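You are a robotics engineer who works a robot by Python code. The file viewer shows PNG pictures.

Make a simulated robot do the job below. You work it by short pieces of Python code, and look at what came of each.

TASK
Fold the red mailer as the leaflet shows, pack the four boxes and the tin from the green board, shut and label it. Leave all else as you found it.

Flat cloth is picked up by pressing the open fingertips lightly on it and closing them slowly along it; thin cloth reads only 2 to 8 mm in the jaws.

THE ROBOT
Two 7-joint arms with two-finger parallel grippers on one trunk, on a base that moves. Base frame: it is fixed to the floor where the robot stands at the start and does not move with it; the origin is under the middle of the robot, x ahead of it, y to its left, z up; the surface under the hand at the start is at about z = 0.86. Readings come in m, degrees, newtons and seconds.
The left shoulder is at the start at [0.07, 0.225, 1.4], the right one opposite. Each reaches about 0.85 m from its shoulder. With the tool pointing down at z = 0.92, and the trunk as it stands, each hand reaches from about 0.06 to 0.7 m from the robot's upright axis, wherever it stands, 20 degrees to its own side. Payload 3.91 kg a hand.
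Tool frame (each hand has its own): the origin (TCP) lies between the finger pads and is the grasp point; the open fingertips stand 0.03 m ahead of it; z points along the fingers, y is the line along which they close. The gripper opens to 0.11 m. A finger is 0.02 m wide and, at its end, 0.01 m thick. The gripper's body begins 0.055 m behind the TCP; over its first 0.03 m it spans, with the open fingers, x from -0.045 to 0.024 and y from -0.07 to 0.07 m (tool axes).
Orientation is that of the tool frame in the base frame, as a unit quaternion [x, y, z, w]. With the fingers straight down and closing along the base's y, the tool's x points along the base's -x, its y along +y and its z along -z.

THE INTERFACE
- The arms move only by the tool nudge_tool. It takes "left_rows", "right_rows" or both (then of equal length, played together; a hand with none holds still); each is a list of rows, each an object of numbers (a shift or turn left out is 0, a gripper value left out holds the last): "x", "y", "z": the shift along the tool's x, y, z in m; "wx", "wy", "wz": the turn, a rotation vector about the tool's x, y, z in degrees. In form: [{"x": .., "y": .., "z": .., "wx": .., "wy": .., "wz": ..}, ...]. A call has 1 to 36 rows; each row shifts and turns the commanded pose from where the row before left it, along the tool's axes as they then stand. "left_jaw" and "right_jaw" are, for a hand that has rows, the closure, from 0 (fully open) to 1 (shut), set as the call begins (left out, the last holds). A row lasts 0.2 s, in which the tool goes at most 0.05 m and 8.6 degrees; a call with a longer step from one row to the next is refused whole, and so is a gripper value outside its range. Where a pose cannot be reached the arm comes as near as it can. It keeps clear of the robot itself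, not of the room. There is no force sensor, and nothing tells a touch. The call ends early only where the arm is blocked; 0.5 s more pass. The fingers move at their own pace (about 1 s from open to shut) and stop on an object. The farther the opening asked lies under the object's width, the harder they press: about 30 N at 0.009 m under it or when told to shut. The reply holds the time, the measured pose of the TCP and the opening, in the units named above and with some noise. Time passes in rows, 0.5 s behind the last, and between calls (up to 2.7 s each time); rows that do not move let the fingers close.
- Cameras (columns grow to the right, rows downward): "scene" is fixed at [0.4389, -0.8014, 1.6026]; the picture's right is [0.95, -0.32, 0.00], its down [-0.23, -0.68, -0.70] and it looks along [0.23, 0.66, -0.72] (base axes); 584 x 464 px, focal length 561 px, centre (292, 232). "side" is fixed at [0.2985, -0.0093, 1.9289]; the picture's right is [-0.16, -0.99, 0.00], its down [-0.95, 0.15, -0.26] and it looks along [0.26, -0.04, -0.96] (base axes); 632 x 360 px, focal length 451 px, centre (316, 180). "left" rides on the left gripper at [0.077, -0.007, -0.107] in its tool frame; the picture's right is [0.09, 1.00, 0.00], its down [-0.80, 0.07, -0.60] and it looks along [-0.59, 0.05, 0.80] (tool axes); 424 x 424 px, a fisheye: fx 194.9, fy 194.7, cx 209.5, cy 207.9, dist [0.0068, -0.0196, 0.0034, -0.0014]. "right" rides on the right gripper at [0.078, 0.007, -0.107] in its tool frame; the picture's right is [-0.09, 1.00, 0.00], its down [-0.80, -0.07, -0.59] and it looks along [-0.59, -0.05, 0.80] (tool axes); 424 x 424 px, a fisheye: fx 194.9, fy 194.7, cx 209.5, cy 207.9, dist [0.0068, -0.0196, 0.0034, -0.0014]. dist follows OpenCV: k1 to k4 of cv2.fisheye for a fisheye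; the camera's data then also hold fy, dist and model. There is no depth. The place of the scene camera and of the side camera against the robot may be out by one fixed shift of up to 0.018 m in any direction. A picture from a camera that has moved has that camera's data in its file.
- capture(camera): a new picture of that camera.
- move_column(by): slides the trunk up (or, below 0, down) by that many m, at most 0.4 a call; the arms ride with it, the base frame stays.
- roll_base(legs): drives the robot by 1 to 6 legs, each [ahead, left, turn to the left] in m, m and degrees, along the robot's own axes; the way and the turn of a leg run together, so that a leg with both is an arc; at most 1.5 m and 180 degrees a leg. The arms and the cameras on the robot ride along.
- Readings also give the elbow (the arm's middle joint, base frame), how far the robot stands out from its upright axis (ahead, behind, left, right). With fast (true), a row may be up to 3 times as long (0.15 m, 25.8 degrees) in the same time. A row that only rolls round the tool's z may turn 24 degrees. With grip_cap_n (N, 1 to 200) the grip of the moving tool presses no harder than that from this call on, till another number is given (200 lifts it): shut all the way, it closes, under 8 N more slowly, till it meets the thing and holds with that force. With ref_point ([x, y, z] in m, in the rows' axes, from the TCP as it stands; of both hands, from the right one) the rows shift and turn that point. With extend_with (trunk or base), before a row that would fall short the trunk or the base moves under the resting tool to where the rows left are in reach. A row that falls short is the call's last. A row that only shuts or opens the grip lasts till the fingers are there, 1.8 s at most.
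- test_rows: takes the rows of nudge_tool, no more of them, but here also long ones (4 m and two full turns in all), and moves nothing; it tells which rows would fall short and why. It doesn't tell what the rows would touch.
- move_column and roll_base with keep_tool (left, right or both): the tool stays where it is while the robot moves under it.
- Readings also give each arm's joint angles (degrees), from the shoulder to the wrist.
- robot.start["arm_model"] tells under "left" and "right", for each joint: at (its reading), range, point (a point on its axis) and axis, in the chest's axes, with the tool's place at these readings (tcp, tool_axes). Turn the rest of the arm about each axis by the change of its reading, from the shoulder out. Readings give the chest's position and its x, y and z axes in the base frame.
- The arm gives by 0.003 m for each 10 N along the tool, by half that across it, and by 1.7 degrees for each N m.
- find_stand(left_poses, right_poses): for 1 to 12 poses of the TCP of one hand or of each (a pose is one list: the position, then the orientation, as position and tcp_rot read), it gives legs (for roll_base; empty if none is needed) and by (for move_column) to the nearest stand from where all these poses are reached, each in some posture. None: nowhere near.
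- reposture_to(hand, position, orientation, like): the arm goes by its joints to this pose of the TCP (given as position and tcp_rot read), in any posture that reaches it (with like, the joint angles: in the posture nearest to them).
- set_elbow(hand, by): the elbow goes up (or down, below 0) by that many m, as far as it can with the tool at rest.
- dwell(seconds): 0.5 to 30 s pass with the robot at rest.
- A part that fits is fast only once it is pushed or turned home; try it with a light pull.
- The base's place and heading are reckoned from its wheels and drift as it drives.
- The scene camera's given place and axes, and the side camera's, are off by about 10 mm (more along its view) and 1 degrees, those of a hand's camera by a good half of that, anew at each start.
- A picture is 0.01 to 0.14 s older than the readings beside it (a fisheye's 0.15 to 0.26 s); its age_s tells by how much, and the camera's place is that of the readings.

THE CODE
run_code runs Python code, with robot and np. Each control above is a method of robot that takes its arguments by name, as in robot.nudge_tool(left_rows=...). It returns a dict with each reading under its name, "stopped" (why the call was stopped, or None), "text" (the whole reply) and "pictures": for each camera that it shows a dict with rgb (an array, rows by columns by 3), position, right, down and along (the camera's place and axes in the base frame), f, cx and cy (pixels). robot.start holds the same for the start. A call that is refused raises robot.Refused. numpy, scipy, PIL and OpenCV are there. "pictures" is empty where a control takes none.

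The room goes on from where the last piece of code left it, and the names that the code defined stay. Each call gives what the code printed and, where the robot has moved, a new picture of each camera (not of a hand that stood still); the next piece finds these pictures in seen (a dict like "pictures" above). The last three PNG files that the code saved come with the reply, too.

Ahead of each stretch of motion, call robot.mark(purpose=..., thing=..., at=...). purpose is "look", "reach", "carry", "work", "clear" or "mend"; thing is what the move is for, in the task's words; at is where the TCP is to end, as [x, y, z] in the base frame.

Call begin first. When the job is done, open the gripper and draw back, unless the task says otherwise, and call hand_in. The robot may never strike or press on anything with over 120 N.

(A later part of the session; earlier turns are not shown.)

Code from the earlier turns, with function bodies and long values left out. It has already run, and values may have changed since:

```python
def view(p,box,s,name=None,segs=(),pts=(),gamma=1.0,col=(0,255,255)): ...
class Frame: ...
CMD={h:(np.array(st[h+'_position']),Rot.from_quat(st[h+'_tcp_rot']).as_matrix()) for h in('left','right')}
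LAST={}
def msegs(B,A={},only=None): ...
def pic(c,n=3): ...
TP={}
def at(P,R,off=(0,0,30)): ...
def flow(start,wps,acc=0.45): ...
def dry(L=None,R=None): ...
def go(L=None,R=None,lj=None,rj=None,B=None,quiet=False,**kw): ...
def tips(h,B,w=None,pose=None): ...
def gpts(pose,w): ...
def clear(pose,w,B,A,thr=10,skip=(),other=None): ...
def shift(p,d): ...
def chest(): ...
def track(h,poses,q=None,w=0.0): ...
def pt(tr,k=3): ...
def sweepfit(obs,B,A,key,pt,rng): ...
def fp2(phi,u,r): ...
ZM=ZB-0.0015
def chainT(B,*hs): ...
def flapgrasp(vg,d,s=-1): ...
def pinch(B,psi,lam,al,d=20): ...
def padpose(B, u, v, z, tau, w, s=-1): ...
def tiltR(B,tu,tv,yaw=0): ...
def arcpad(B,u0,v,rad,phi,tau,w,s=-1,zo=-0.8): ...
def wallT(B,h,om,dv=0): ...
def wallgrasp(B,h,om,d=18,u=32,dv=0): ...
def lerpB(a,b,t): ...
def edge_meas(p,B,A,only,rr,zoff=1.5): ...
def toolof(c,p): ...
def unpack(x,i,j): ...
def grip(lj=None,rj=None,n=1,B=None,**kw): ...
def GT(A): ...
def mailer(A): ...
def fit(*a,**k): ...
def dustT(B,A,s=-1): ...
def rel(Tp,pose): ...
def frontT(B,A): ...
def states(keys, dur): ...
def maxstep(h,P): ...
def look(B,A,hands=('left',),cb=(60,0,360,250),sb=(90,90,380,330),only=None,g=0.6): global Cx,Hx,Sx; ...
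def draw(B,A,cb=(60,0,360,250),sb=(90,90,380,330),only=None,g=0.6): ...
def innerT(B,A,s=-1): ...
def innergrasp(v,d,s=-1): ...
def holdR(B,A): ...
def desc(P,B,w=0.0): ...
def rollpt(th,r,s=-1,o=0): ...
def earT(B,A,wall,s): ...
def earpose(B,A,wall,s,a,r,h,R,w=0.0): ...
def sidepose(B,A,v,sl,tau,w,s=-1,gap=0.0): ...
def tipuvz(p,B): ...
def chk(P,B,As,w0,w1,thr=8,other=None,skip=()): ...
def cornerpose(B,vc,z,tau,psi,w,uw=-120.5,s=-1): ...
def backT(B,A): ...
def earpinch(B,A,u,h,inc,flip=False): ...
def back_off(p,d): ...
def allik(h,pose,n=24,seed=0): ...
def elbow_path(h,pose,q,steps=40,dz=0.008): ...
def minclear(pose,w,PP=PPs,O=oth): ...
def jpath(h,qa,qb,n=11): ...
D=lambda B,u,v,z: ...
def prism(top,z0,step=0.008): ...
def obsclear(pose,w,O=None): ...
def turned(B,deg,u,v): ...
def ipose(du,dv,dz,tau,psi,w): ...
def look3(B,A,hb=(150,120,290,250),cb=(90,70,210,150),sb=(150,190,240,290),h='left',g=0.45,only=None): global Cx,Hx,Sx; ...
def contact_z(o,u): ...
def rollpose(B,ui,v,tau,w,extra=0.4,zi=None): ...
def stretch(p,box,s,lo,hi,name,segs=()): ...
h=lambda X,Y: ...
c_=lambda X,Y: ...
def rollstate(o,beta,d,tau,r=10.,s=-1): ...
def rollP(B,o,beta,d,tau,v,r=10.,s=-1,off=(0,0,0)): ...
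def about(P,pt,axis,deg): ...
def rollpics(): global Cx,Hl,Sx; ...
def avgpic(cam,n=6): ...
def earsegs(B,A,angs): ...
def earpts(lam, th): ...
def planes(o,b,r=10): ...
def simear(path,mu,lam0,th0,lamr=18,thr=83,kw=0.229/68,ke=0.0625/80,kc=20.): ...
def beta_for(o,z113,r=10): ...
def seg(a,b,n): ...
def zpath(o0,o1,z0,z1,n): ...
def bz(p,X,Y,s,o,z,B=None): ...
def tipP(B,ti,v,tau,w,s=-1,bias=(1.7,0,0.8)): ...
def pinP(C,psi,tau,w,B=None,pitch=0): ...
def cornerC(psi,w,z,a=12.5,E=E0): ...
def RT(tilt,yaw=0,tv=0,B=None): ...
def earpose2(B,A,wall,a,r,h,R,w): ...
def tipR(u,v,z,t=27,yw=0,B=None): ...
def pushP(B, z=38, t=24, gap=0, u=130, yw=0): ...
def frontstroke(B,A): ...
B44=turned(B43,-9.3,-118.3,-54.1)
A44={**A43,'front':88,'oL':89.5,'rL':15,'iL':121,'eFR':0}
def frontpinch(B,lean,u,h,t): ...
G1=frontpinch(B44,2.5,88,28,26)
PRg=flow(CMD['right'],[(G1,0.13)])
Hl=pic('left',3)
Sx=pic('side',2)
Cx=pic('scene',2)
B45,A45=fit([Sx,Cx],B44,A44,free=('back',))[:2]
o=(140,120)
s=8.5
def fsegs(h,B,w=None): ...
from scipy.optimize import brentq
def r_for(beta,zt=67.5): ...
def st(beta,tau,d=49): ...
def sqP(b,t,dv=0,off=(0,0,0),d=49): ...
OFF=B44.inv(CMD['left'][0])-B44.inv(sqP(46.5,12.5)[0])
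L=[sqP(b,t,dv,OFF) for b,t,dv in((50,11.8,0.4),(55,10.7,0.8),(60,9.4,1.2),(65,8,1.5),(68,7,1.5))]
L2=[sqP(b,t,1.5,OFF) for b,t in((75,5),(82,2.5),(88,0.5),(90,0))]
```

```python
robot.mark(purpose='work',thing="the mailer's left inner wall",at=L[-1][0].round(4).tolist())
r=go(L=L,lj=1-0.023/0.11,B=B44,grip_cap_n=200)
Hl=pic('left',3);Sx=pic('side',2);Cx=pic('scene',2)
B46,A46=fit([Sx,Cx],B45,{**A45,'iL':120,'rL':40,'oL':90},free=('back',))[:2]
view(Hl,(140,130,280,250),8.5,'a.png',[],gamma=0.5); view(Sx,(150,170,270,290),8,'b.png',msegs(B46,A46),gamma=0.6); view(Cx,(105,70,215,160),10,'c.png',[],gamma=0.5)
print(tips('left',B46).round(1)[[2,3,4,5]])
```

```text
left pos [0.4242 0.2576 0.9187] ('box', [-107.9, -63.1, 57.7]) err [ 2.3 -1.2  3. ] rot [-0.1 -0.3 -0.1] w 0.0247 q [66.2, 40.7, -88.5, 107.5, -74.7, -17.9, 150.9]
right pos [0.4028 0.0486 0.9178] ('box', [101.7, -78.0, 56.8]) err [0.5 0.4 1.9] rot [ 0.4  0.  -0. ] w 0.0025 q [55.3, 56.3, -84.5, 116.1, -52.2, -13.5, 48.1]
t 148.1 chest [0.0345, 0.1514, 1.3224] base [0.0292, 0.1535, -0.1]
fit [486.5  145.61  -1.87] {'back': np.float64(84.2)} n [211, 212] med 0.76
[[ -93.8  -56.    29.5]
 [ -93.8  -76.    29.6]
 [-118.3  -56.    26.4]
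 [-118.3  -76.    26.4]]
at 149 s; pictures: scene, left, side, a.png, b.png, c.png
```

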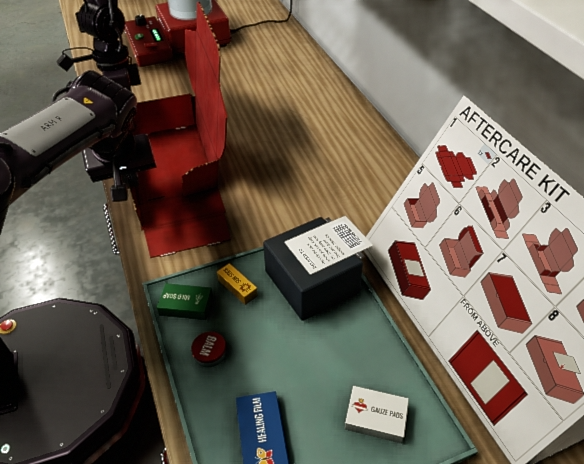

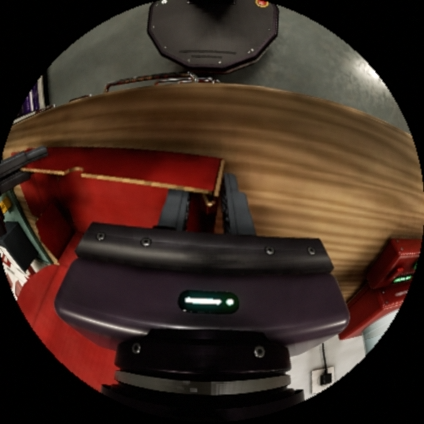

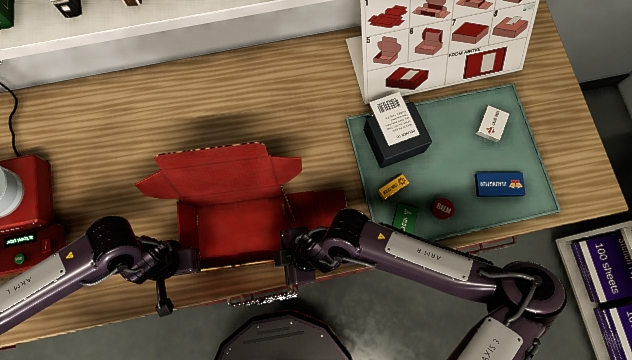

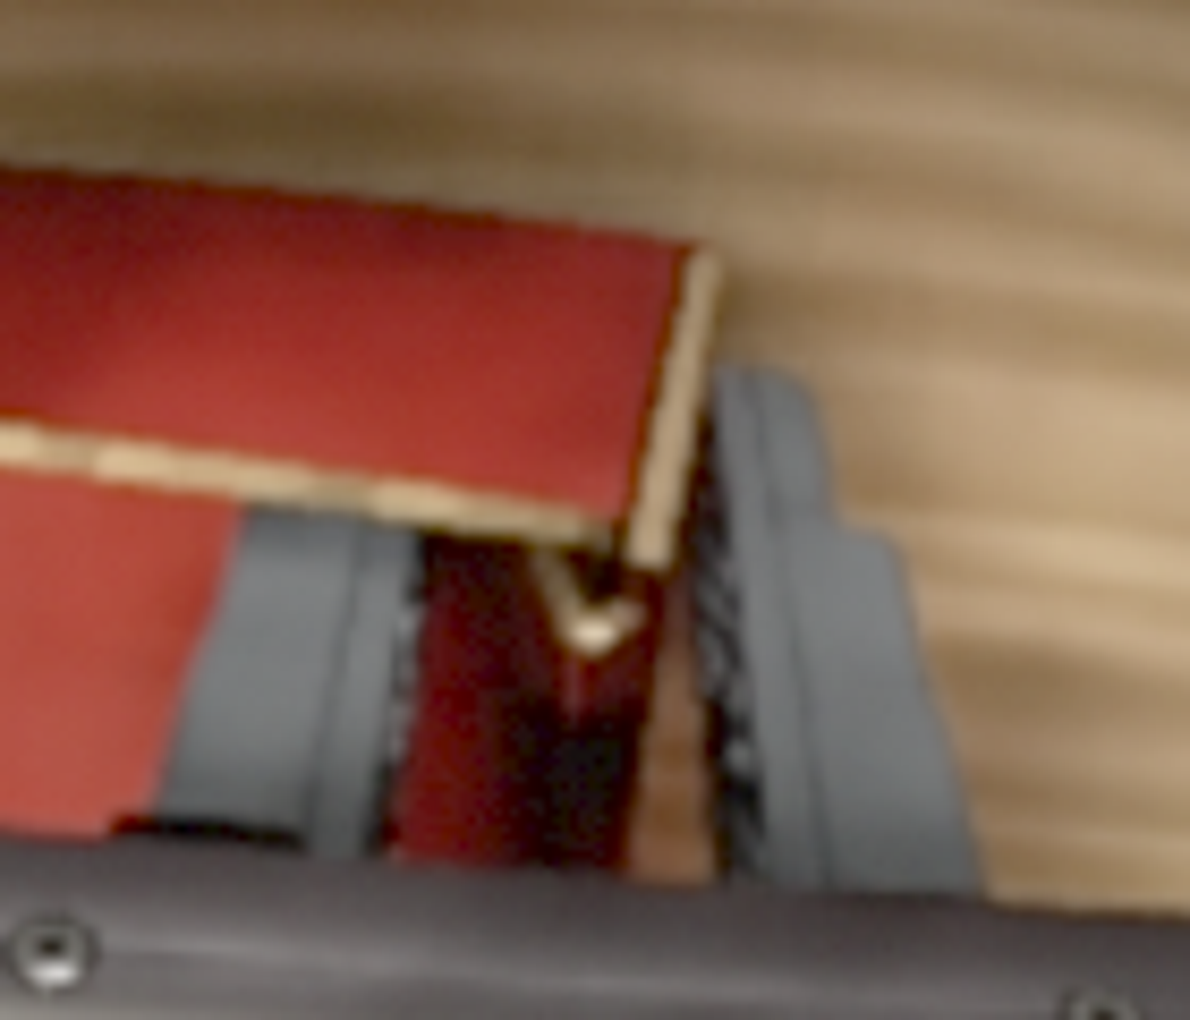

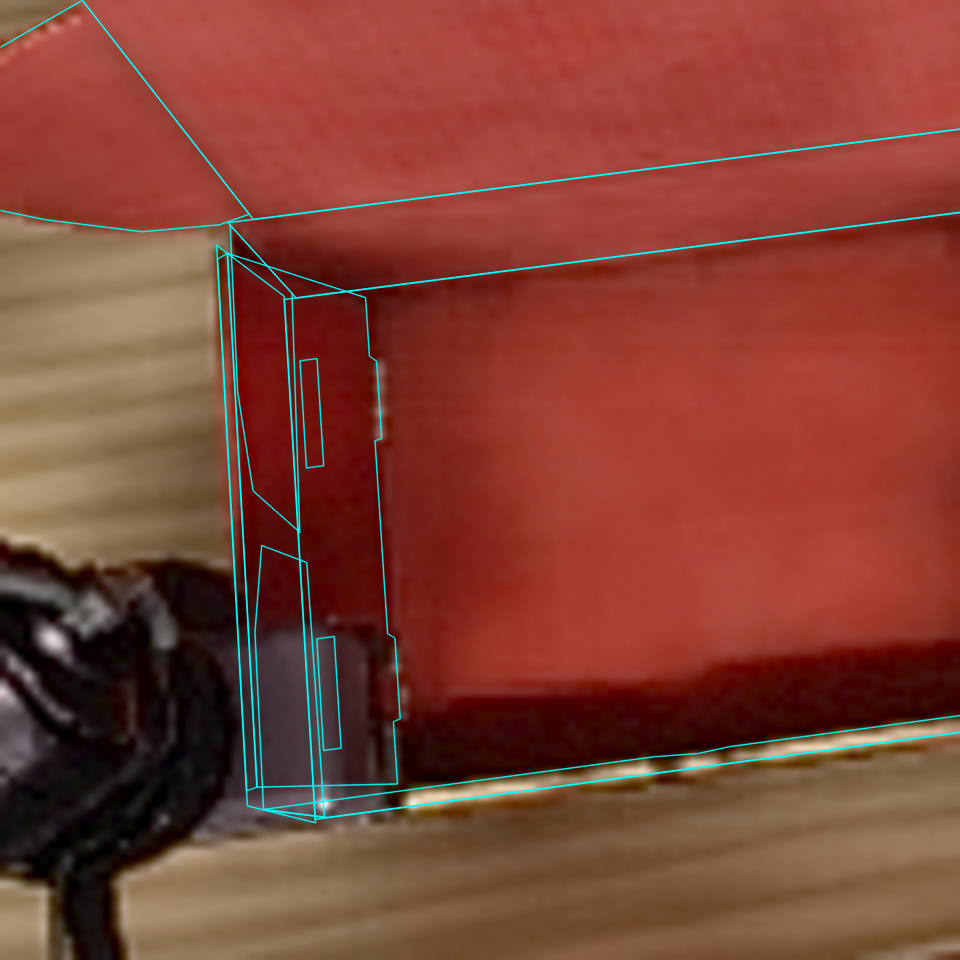

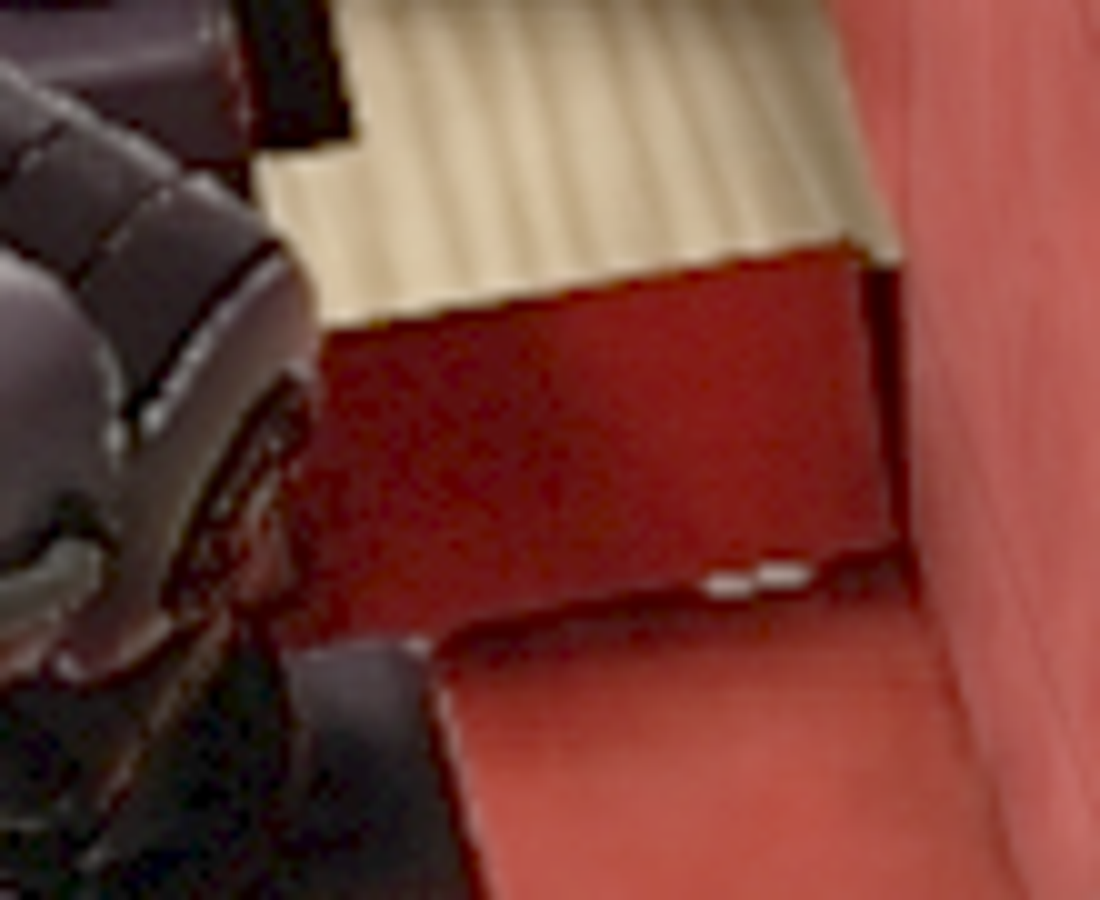

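```python
L2=[sqP(b,t,1.5,OFF+np.array([0,0,dz])) for b,t,dz in((73,5.5,0.7),(79,3.5,1.5),(85,1.5,2.5),(90,0,3.5))]
robot.mark(purpose='work',thing="the mailer's left inner wall",at=L2[-1][0].round(4).tolist())
r=go(L=L2,lj=1.0,B=B44)
Hl=pic('left',3);Sx=pic('side',2);Cx=pic('scene',3)
B46,A46=fit([Sx,Cx],B46,{**A46,'iL':105,'rL':75,'oL':90},free=('back',))[:2]
view(Hl,(170,150,260,230),12,'a.png',[],gamma=0.5); view(Sx,(150,170,270,290),8,'b.png',[],gamma=0.5); view(Cx,(125,80,215,150),12,'c.png',[],gamma=0.5)
print(tips('left',B46).round(1)[[2,3,4,5]])
```

```text
left pos [0.4258 0.2619 0.9133] ('box', [-112.2, -61.7, 52.3]) err [2.2 0.2 1.3] rot [-0.2 -0.  -0.2] w 0.0085 q [74.3, 34.8, -98.6, 105.7, -76.1, -17.1, 157.9]
right pos [0.4032 0.0487 0.9177] ('box', [101.6, -77.6, 56.7]) err [0.4 0.8 1.8] rot [ 0.4  0.1 -0.1] w 0.0025 q [55.5, 56.4, -84.3, 116.5, -52.5, -13.4, 48.5]
t 150.4 chest [0.0345, 0.1498, 1.3195] base [0.0292, 0.1535, -0.1]
fit [486.58 145.35  -1.86] {'back': np.float64(84.9)} n [205, 216] med 0.72
[[-110.2  -54.6   22.3]
 [-110.2  -74.6   22.3]
 [-118.7  -54.6   22.2]
 [-118.7  -74.6   22.3]]
at 151 s; pictures: scene, left, side, a.png, b.png, c.png
```

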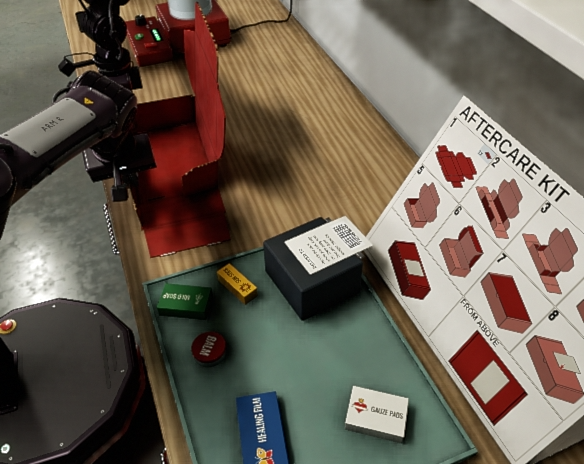

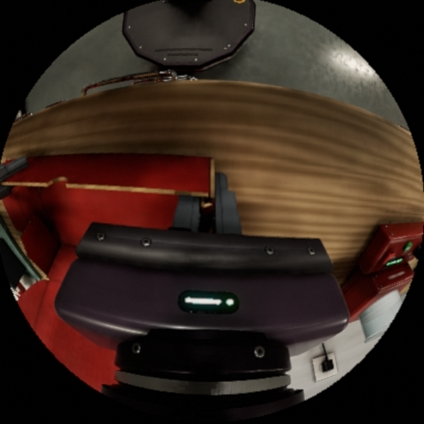

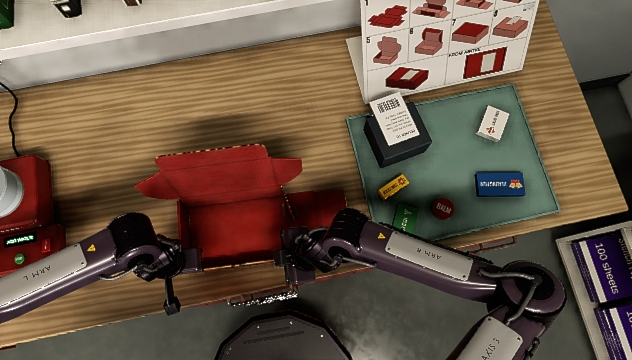

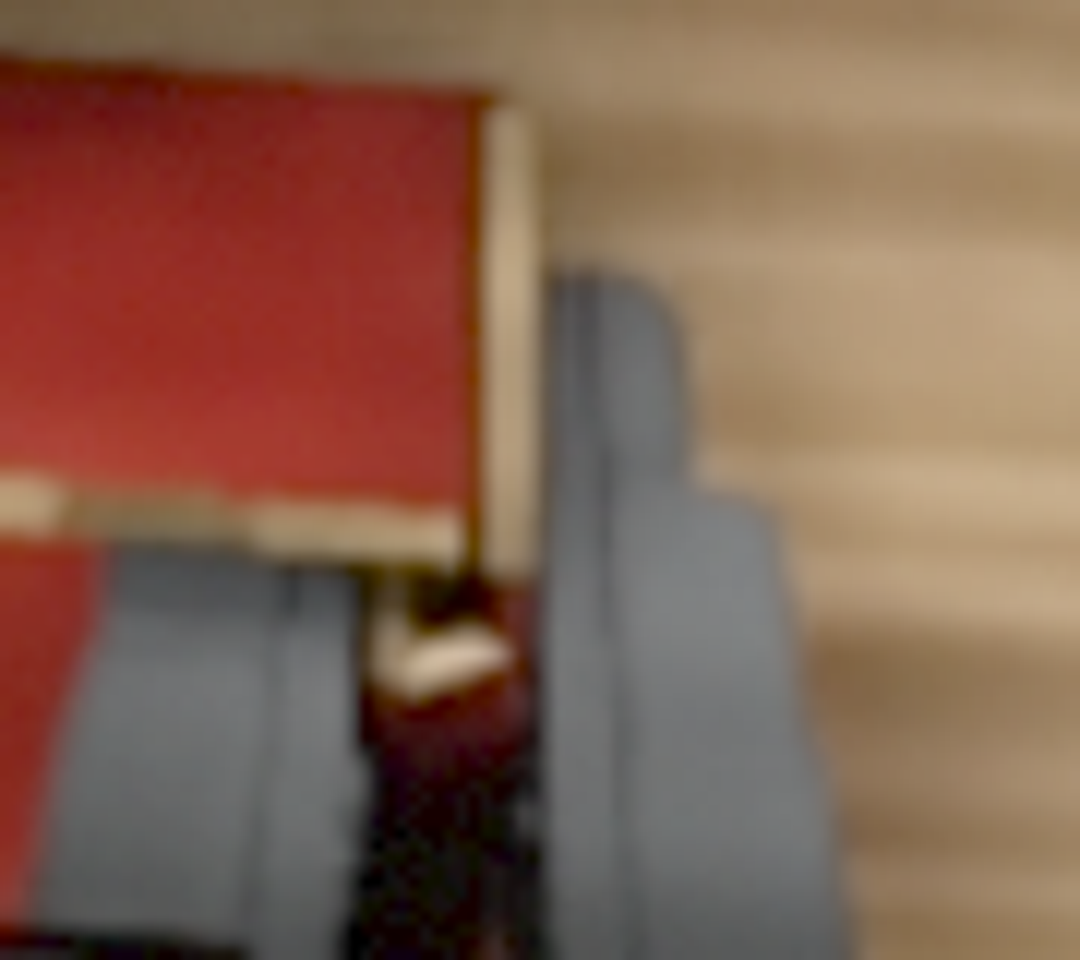

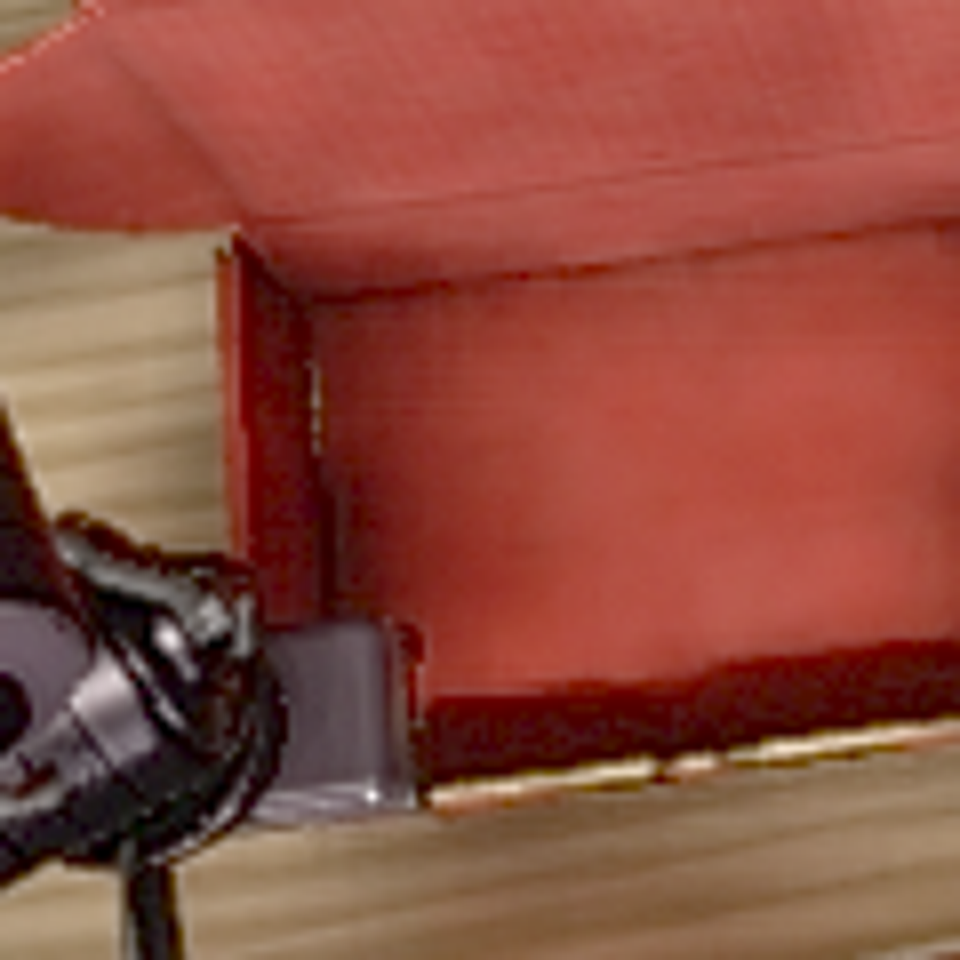

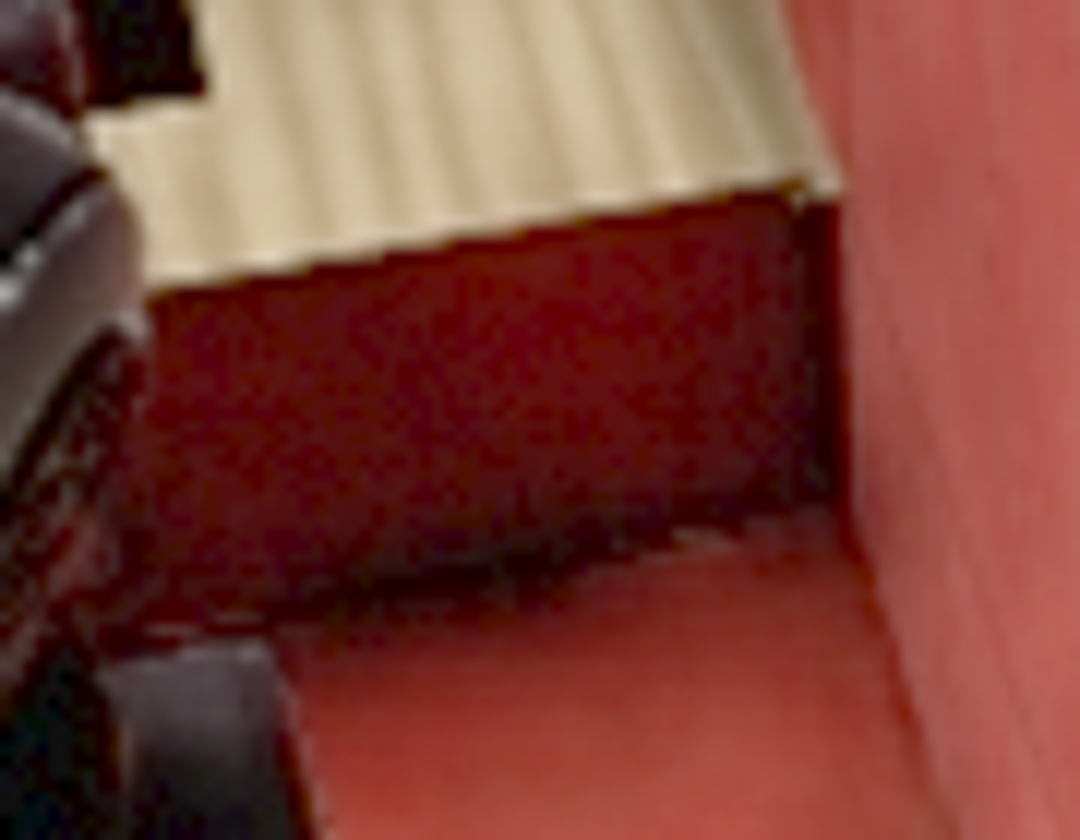

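```python
print(LAST['r']['text'][:900])
BR=Frame(*B46.p(0,-1.3,0)[:2],B46.ang,ZM)
A47={**A46,'front':88,'oL':90,'rL':60,'iL':120,'eBR':76,'eFR':0}
W9=0.040
def rearP(u,v,z,t=16): return at(BR.p(u,v,z),RT(t,0,B=BR),(0,-(W9*500+4.5),30))
c=CMD['right']
up=shift(c,BR.M@np.array([12,0,40]))
PRh=flow(c,[(up,0.1,0.015),(rearP(122,-35,88,22),0.16,0.02),(rearP(125,37,84,17),0.16,0.01),(rearP(125,37,71),0.06)])
for p in PRh: print(tips('right',BR,W9,p)[[2,3,4,5]].round(0).tolist(),clear(p,W9,BR,A47,9,other=(CMD['left'],0.009)))
press=[rearP(125,35.8,68),rearP(125,34.3,65.5),rearP(125,33.3,64.3)]
print(clear(press[-1],W9,BR,{**A47,'back':89},25))
pt(track('right',PRh+press),3); print(dry(R=PRh+press))
```

```text
clock: 150.4
left_position: [0.4261, 0.2623, 0.9141]
left_tcp_rot: [0.018, 1.0, 0.0, -0.001]
left_gripper_width: 0.0085
left_joint angles: [74.3, 34.8, -98.6, 105.7, -76.1, -17.1, 157.9]
left_elbow: [0.349, 0.5313, 1.2469]
right_position: [0.4037, 0.0479, 0.918]
right_tcp_rot: [-0.681, 0.696, 0.14, 0.179]
right_gripper_width: 0.0025
right_joint angles: [55.5, 56.4, -84.3, 116.5, -52.5, -13.4, 48.5]
right_elbow: [0.2496, -0.3129, 1.2172]
left joints allow a turn about the tool's z of: [350.0, -10.0]
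trunk travel left (down, up): [-0.815, 0.125]
robot x, y, heading: [0.0292, 0.1535, -0.1]
stands out: [0.474, 0.265, 0.446, 0.533]
chest position: [0.0345, 0.1498, 1.3195]
chest axes: [[1.0, -0.0019, -0.0028], [0.0019, 1.0, 0.0006], [0.0028, -0.0006, 1.0]]
[[81.0, -59.0, 47.0], [99.0, -58.0, 39.0], [81.0, -99.0, 46.0], [99.0, -98.0, 37.0]] {}
[[87.0, -58.0, 66.0], [105.0, -58.0, 57.0], [87.0, -98.0, 64.0], [105.0, -98.0, 55.0]] {}
[[102.0, -48.0, 83.0], [120.0, -48.0, 75.0], [102.0, -88.0, 83.0], [120.0, -88.0, 74.0]] {}
[[113.0, -23.0, 91.0], [132.0, -23.0, 83.0], [113.0, -63.0, 91.0], [132.0, -63.0, 83.0]] {}
[[114.0, 7.0, 89.0], [133.0, 7.0, 82.0], [114.0, -33.0, 89.0], [133.0, -33.0, 82.0]] {}
[[115.0, 31.0, 85.0], [134.0, 31.0, 79.0], [115.0, -9.0, 85.0], [134.0, -9.0, 79.0]] {}
[[115.0, 33.0, 74.0], [135.0, 32.0, 68.0], [115.0, -8.0, 74.0], [135.0, -8.0, 68.0]] {'tip/eBR': 2.8}
{'body/lid': 21.5, 'tip/eBR': -0.7, 'fing/eBR': 21.3, 'body/dR': 11.4}
   [57, 57, -84, 117, -55, -12, 50] 0.0 0.0
   [66, 55, -80, 114, -68, -5, 55] 0.0 0.0
   [69, 46, -83, 99, -72, -5, 51] 0.0 0.0
   [69, 46, -83, 99, -71, -6, 51] 0.0 0.0
   [69, 46, -83, 99, -71, -6, 51] 0.0 0.0
every row is in reach
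at 151 s; pictures: scene, side
```

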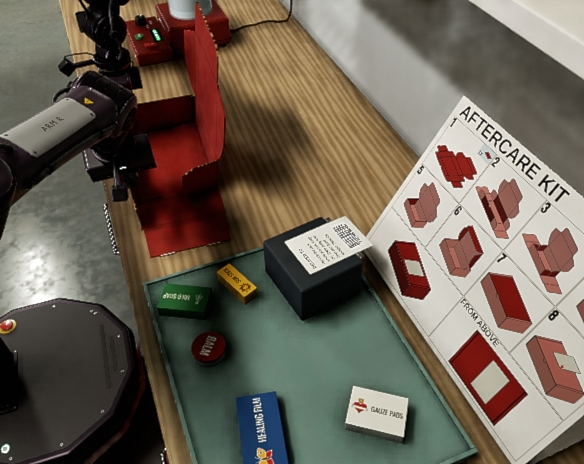

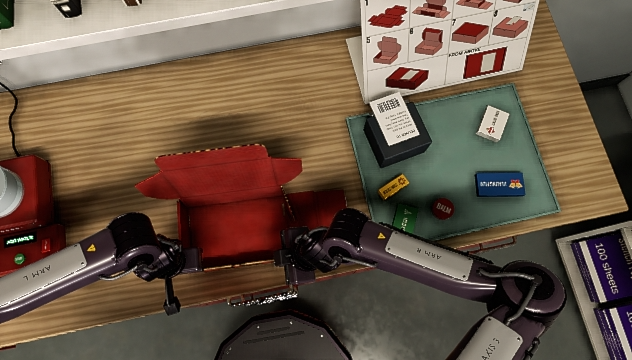

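```python
robot.mark(purpose='reach',thing='back right ear of the red mailer',at=PRh[-1][0].round(4).tolist())
r=go(R=[c]+PRh,rj=1-W9/0.11,B=B46)
Hr=pic('right',2); view(Hr,(90,110,270,260),6,'a.png',msegs(BR,A47,['eBR','eFR','front','base']),gamma=0.5)
Sx=pic('side',2);Cx=pic('scene',3)
view(Sx,(150,140,370,290),5.5,'b.png',msegs(B46,A47),gamma=0.6); view(Cx,(105,80,265,240),7,'c.png',[],gamma=0.5)
```

```text
left pos [0.4268 0.262  0.9134] ('box', [-114.6, -63.5, 52.4]) err [2.1 1.2 1.4] rot [-0.1 -0.1 -0.2] w 0.0084 q [74.3, 35.0, -98.7, 105.7, -76.0, -17.2, 157.7]
right pos [0.4946 0.0106 0.9609] ('box', [134.4, 12.4, 99.9]) err [1.2 1.2 0. ] rot [-0.1 -0.  -0. ] w 0.0394 q [69.2, 46.8, -82.3, 100.0, -72.0, -5.4, 51.0]
t 154.0 chest [0.0364, 0.1506, 1.3199] base [0.0292, 0.1534, -0.1]
at 154 s; pictures: scene, right, side, a.png, b.png, c.png
```

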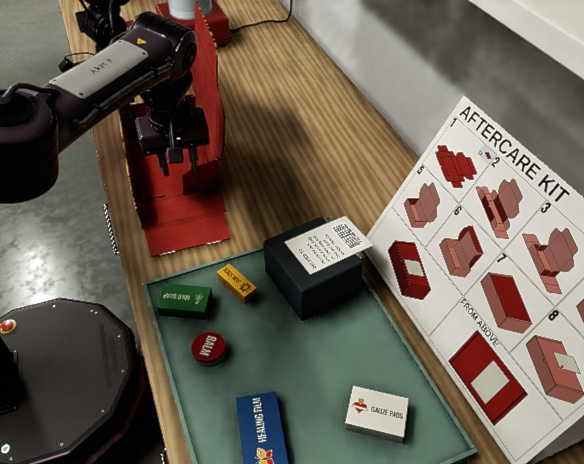

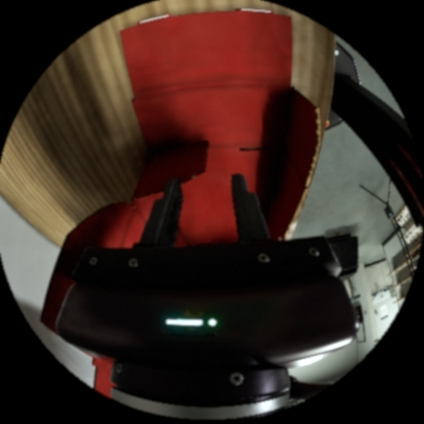

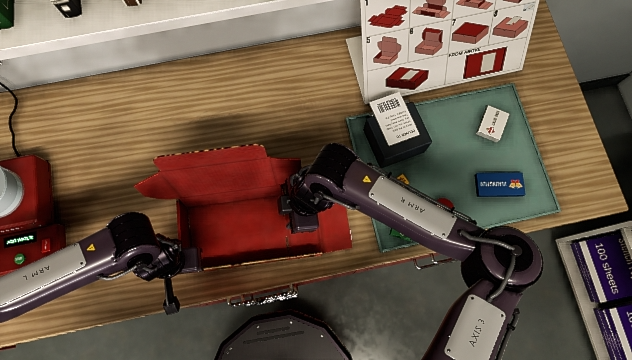

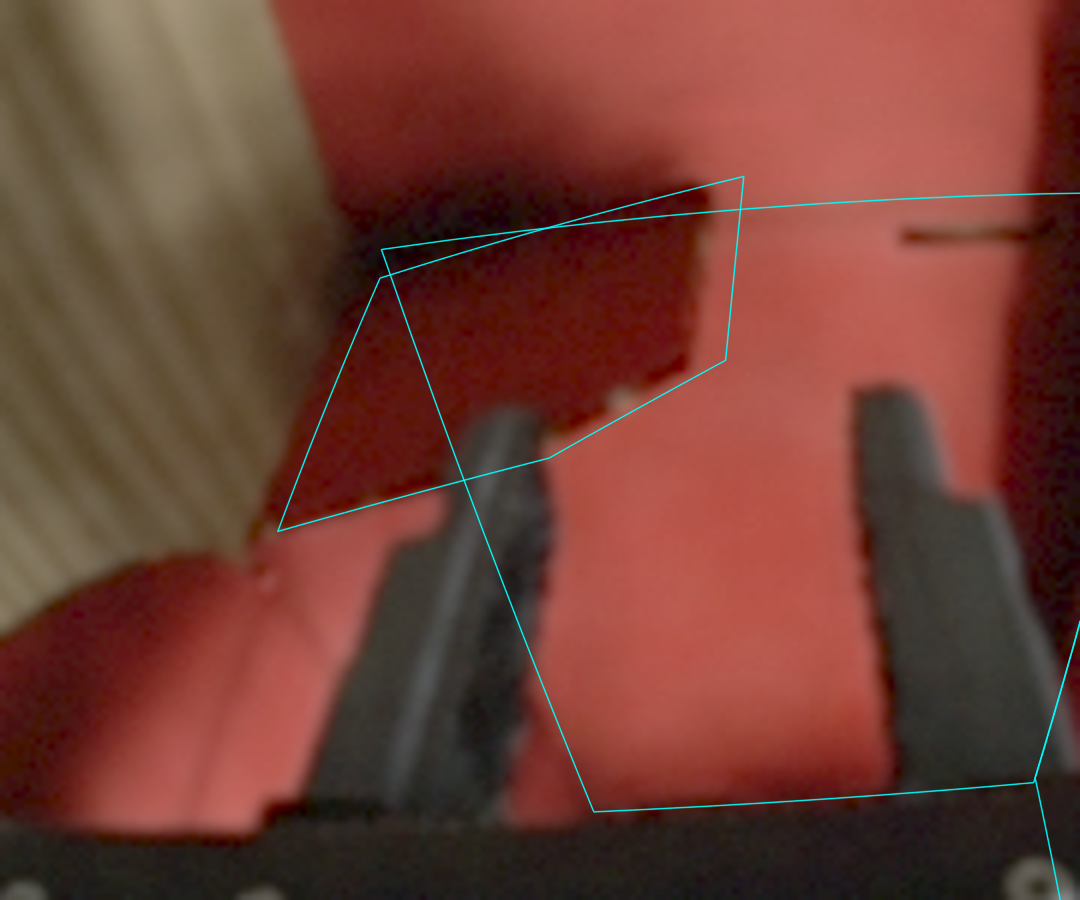

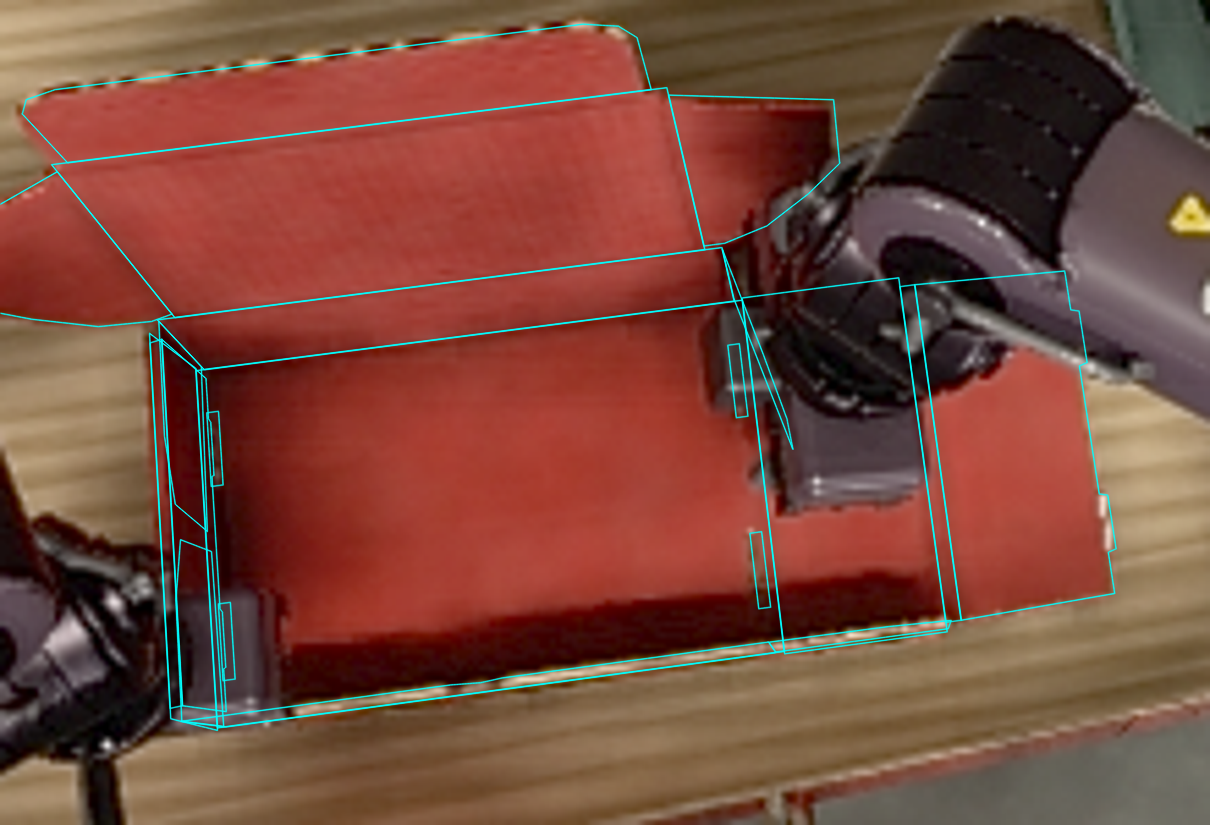

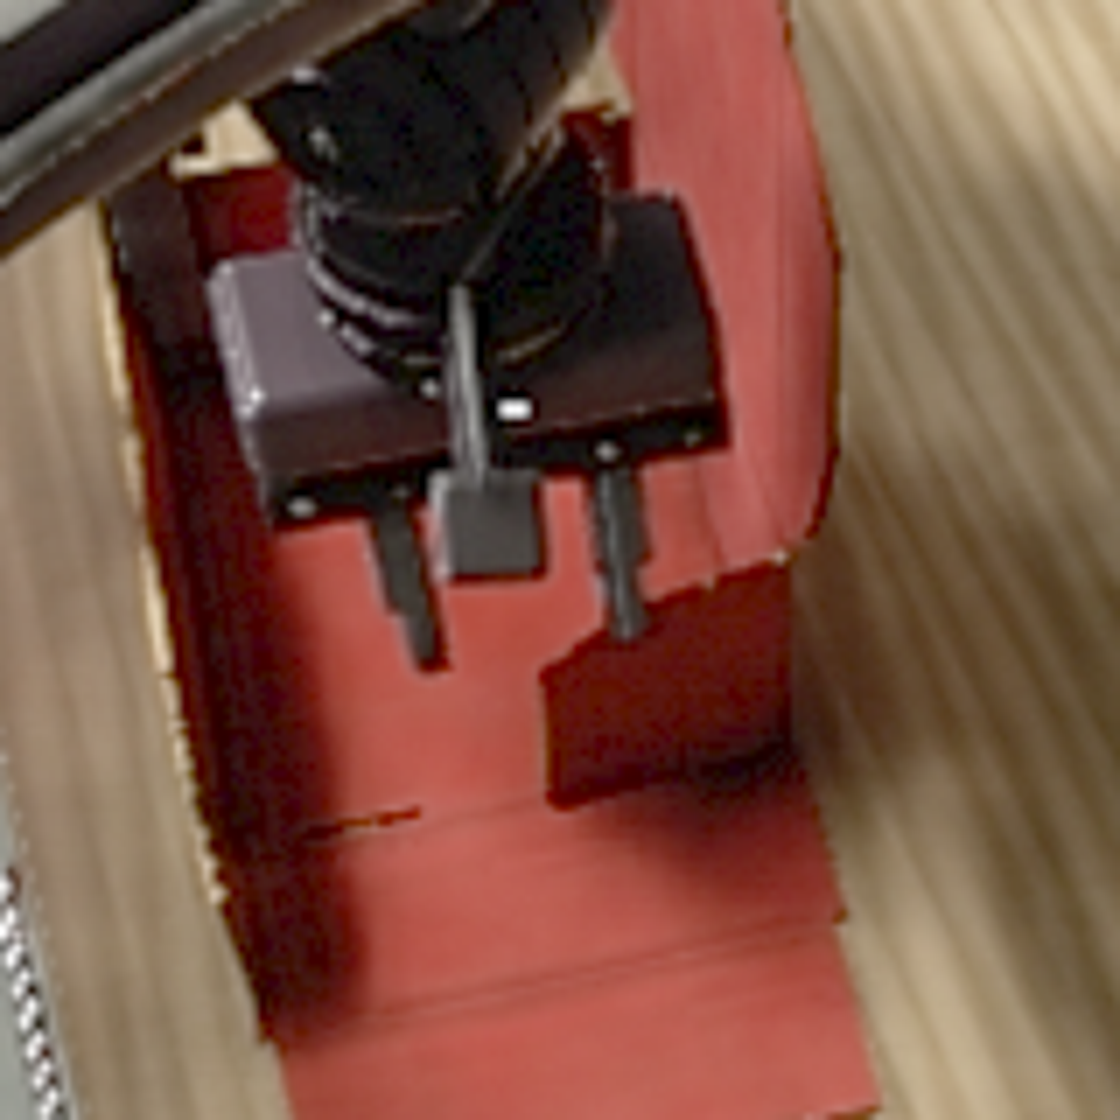

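```python
press=[rearP(125,38.5,68),rearP(125,37,65.5),rearP(125,35.3,64.0)]
robot.mark(purpose='work',thing='back wall of the red mailer',at=press[-1][0].round(4).tolist())
r=go(L=[CMD['left']]*3,R=press,lj=1.0,B=B46,grip_cap_n=10)
Hl=pic('left',3);Sx=pic('side',2);Cx=pic('scene',3)
B47,A47=fit([Sx,Cx],B46,{**A47,'back':87},free=('back',))[:2]
view(Hl,(170,150,260,230),12,'a.png',[],gamma=0.5); view(Sx,(150,140,370,290),5.5,'b.png',msegs(B47,A47),gamma=0.6); view(Cx,(105,80,265,240),7,'c.png',[],gamma=0.5)
```

```text
left pos [0.4271 0.2625 0.9143] ('box', [-115.1, -63.3, 53.3]) err [1.6 1.5 2.3] rot [-0.1  0.   0. ] w 0.009 q [74.3, 34.9, -98.7, 105.6, -76.1, -17.3, 157.9]
right pos [0.4946 0.0116 0.9574] ('box', [133.4, 12.4, 96.4]) err [0.1 2.9 3.6] rot [ 0.4  0.2 -0.1] w 0.04 q [68.8, 46.8, -82.3, 100.1, -71.2, -6.0, 50.8]
t 155.1 chest [0.0363, 0.1508, 1.32] base [0.0293, 0.1534, -0.1]
fit [487.97 146.93  -1.63] {'back': np.float64(85.3)} n [231, 247] med 0.95
at 155 s; pictures: scene, side, a.png, b.png, c.png
```

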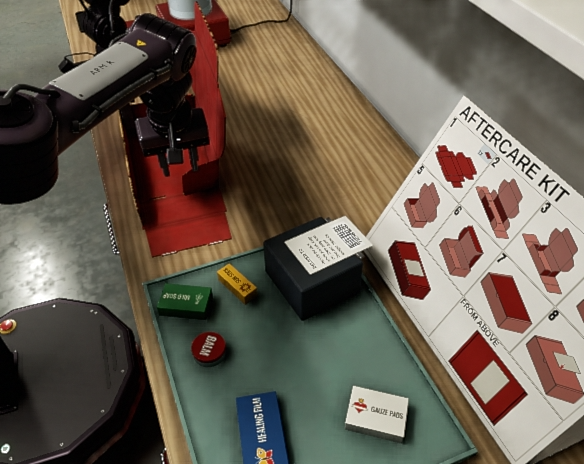

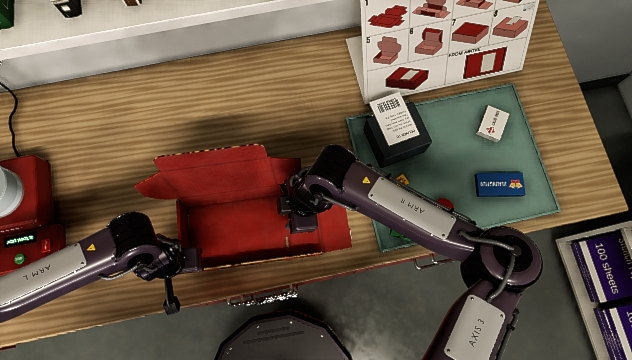

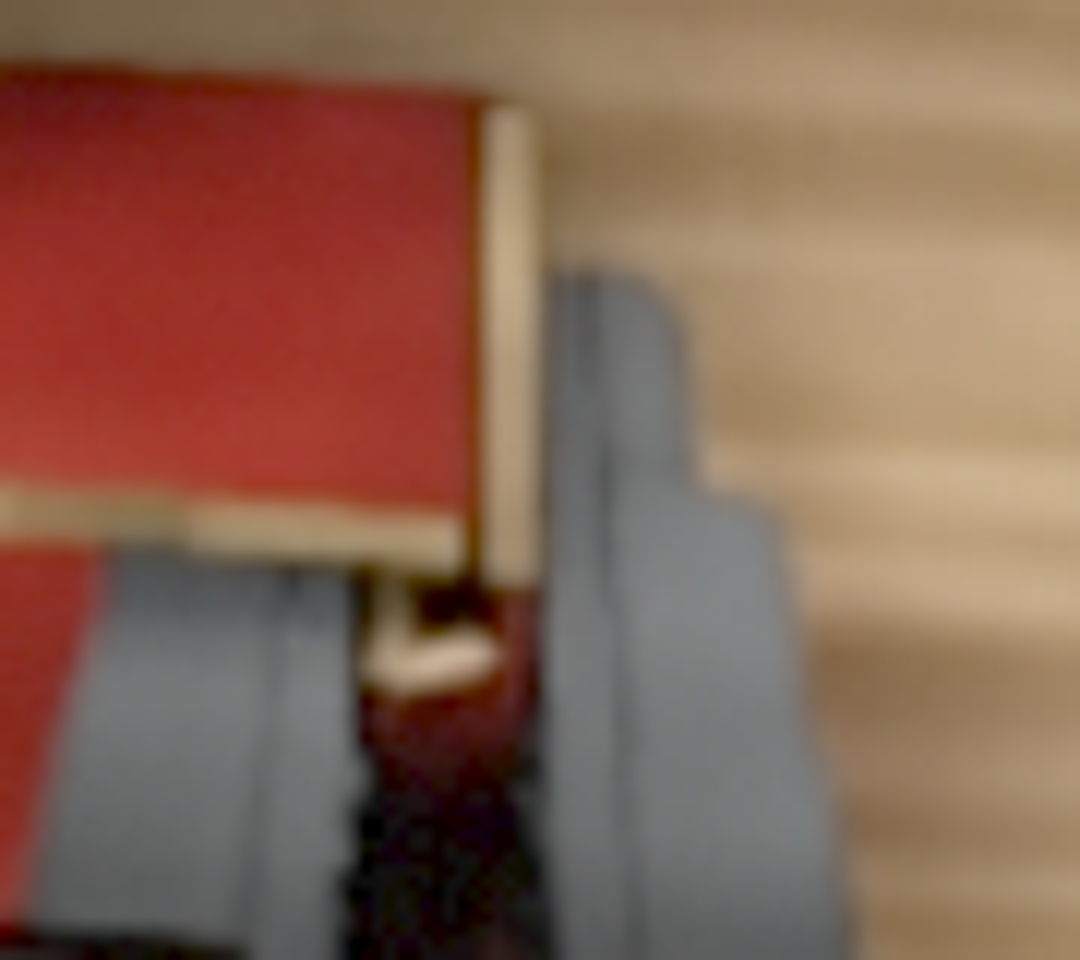

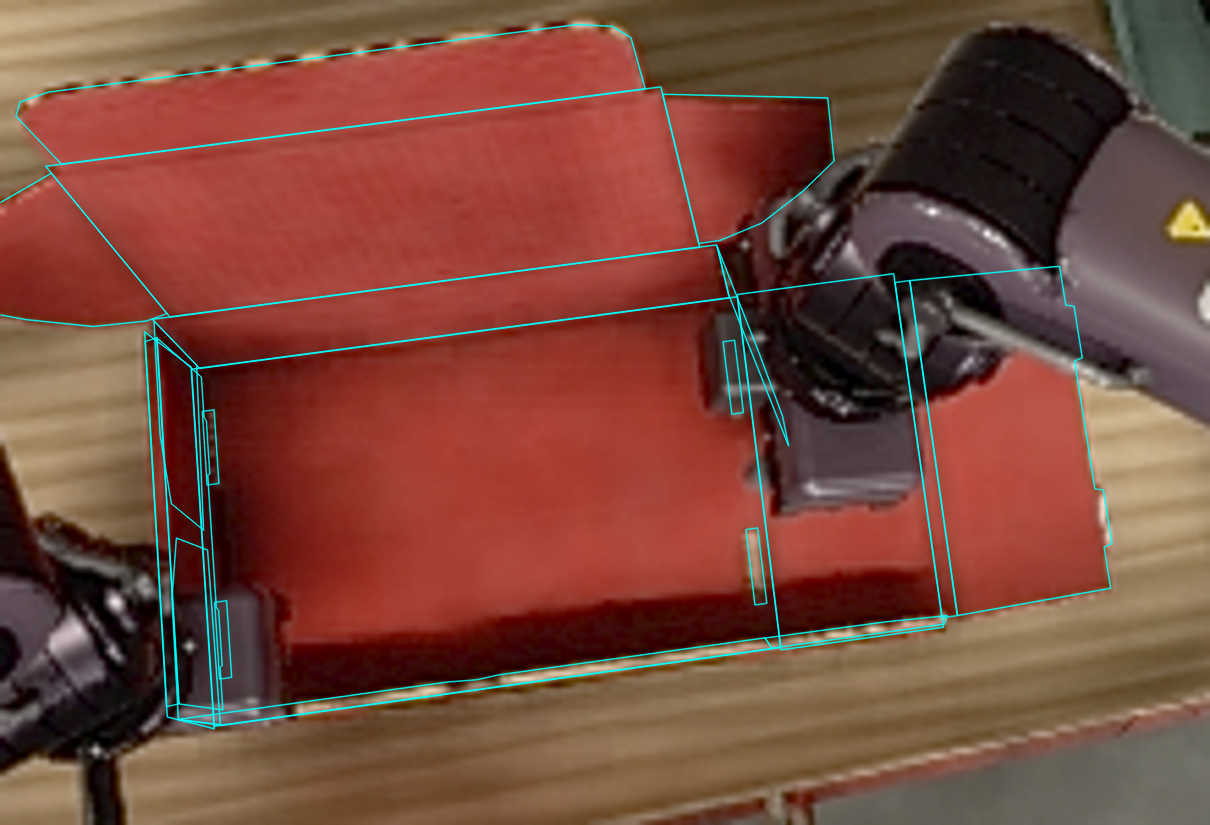

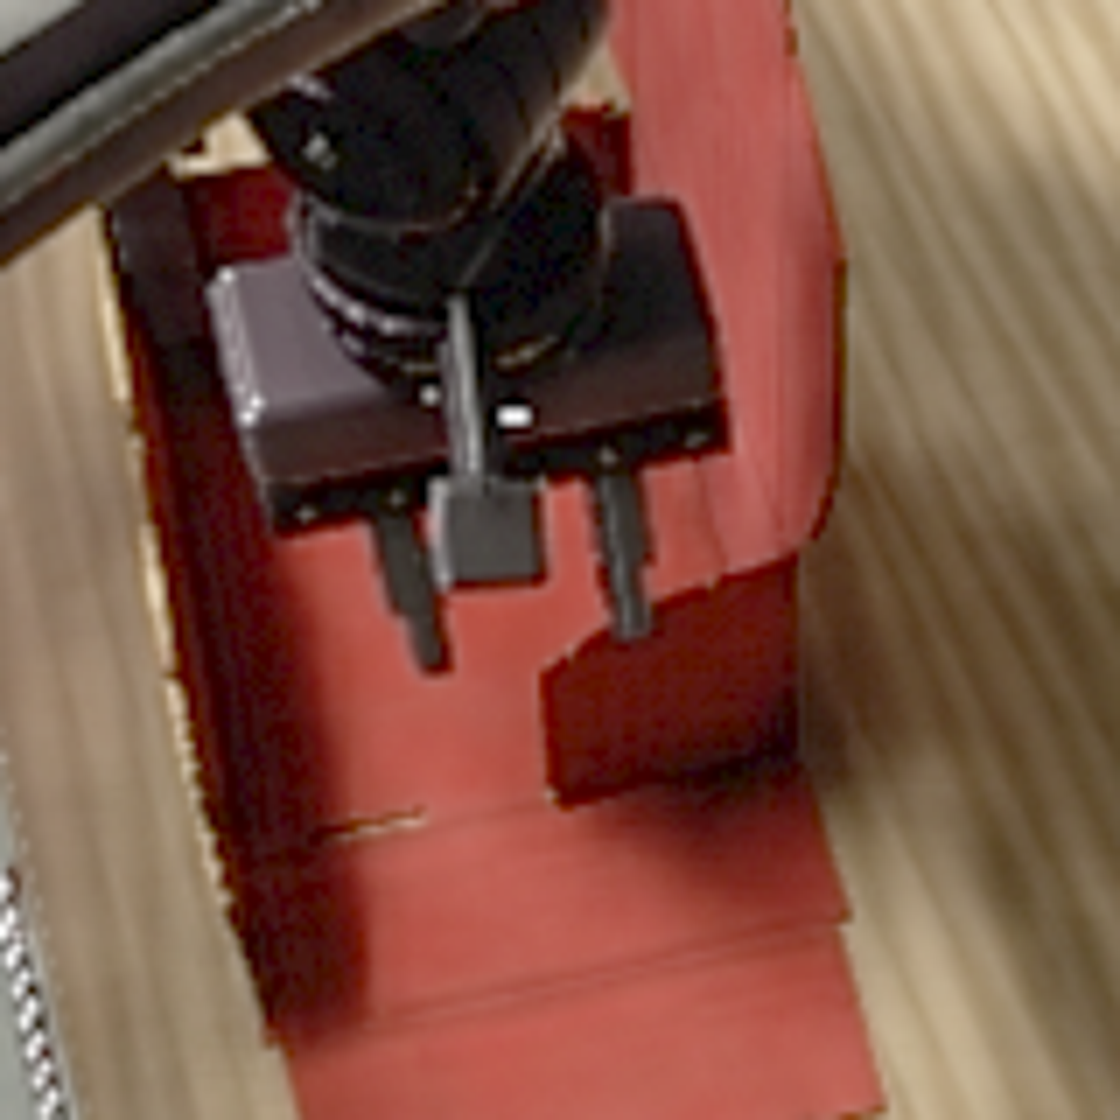

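```python
c=CMD['left']; cr=CMD['right']
L=[shift(c,[0,0,-z]) for z in(0.3,1,5,10,15)]
Rr=[shift(cr,BR.M@np.array([0,-dv,-z])) for dv,z in((0.5,2),(1,4),(1,4),(1,4),(1,4))]
robot.mark(purpose='work',thing="the mailer's left inner wall",at=L[-1][0].round(4).tolist())
r=go(L=L,R=Rr,lj=1.0,B=B47,grip_cap_n=200)
Hl=pic('left',3);Sx=pic('side',2);Cx=pic('scene',3)
B47,A47=fit([Sx,Cx],B47,{**A47,'back':87},free=('back',))[:2]
view(Hl,(170,150,260,230),12,'a.png',[],gamma=0.5); view(Sx,(150,170,270,290),8,'b.png',[],gamma=0.5)
print(r['text'][:200])
```

```text
left pos [0.4271 0.2625 0.9141] ('box', [-113.8, -64.2, 53.1]) err [ 1.6  1.4 17.1] rot [-0.1  0.1  0.1] w 0.0085 q [77.2, 34.0, -102.3, 105.1, -73.9, -15.3, 158.4]
right pos [0.4937 0.0143 0.9573] ('box', [132.4, 9.5, 96.3]) err [-2.5  2.9  7.5] rot [ 1.1  0.4 -0.1] w 0.0402 q [68.5, 46.8, -82.4, 99.9, -70.4, -6.5, 50.3]
t 156.3 chest [0.0315, 0.152, 1.3199] base [0.0292, 0.1535, -0.1]
fit [488.01 147.06  -1.65] {'back': np.float64(85.4)} n [230, 249] med 0.98
clock: 156.3
left_position: [0.4261, 0.263, 0.9138]
left_tcp_rot: [0.015, 1.0, 0.0, 0.0]
left_gripper_width: 0.0085
left_joint angles: [77.2, 34.0, -102.3, 105.1, -73.9, -15.3, 158.4]
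left_elbow: [0.3
at 156 s; pictures: scene, side, a.png, b.png
```

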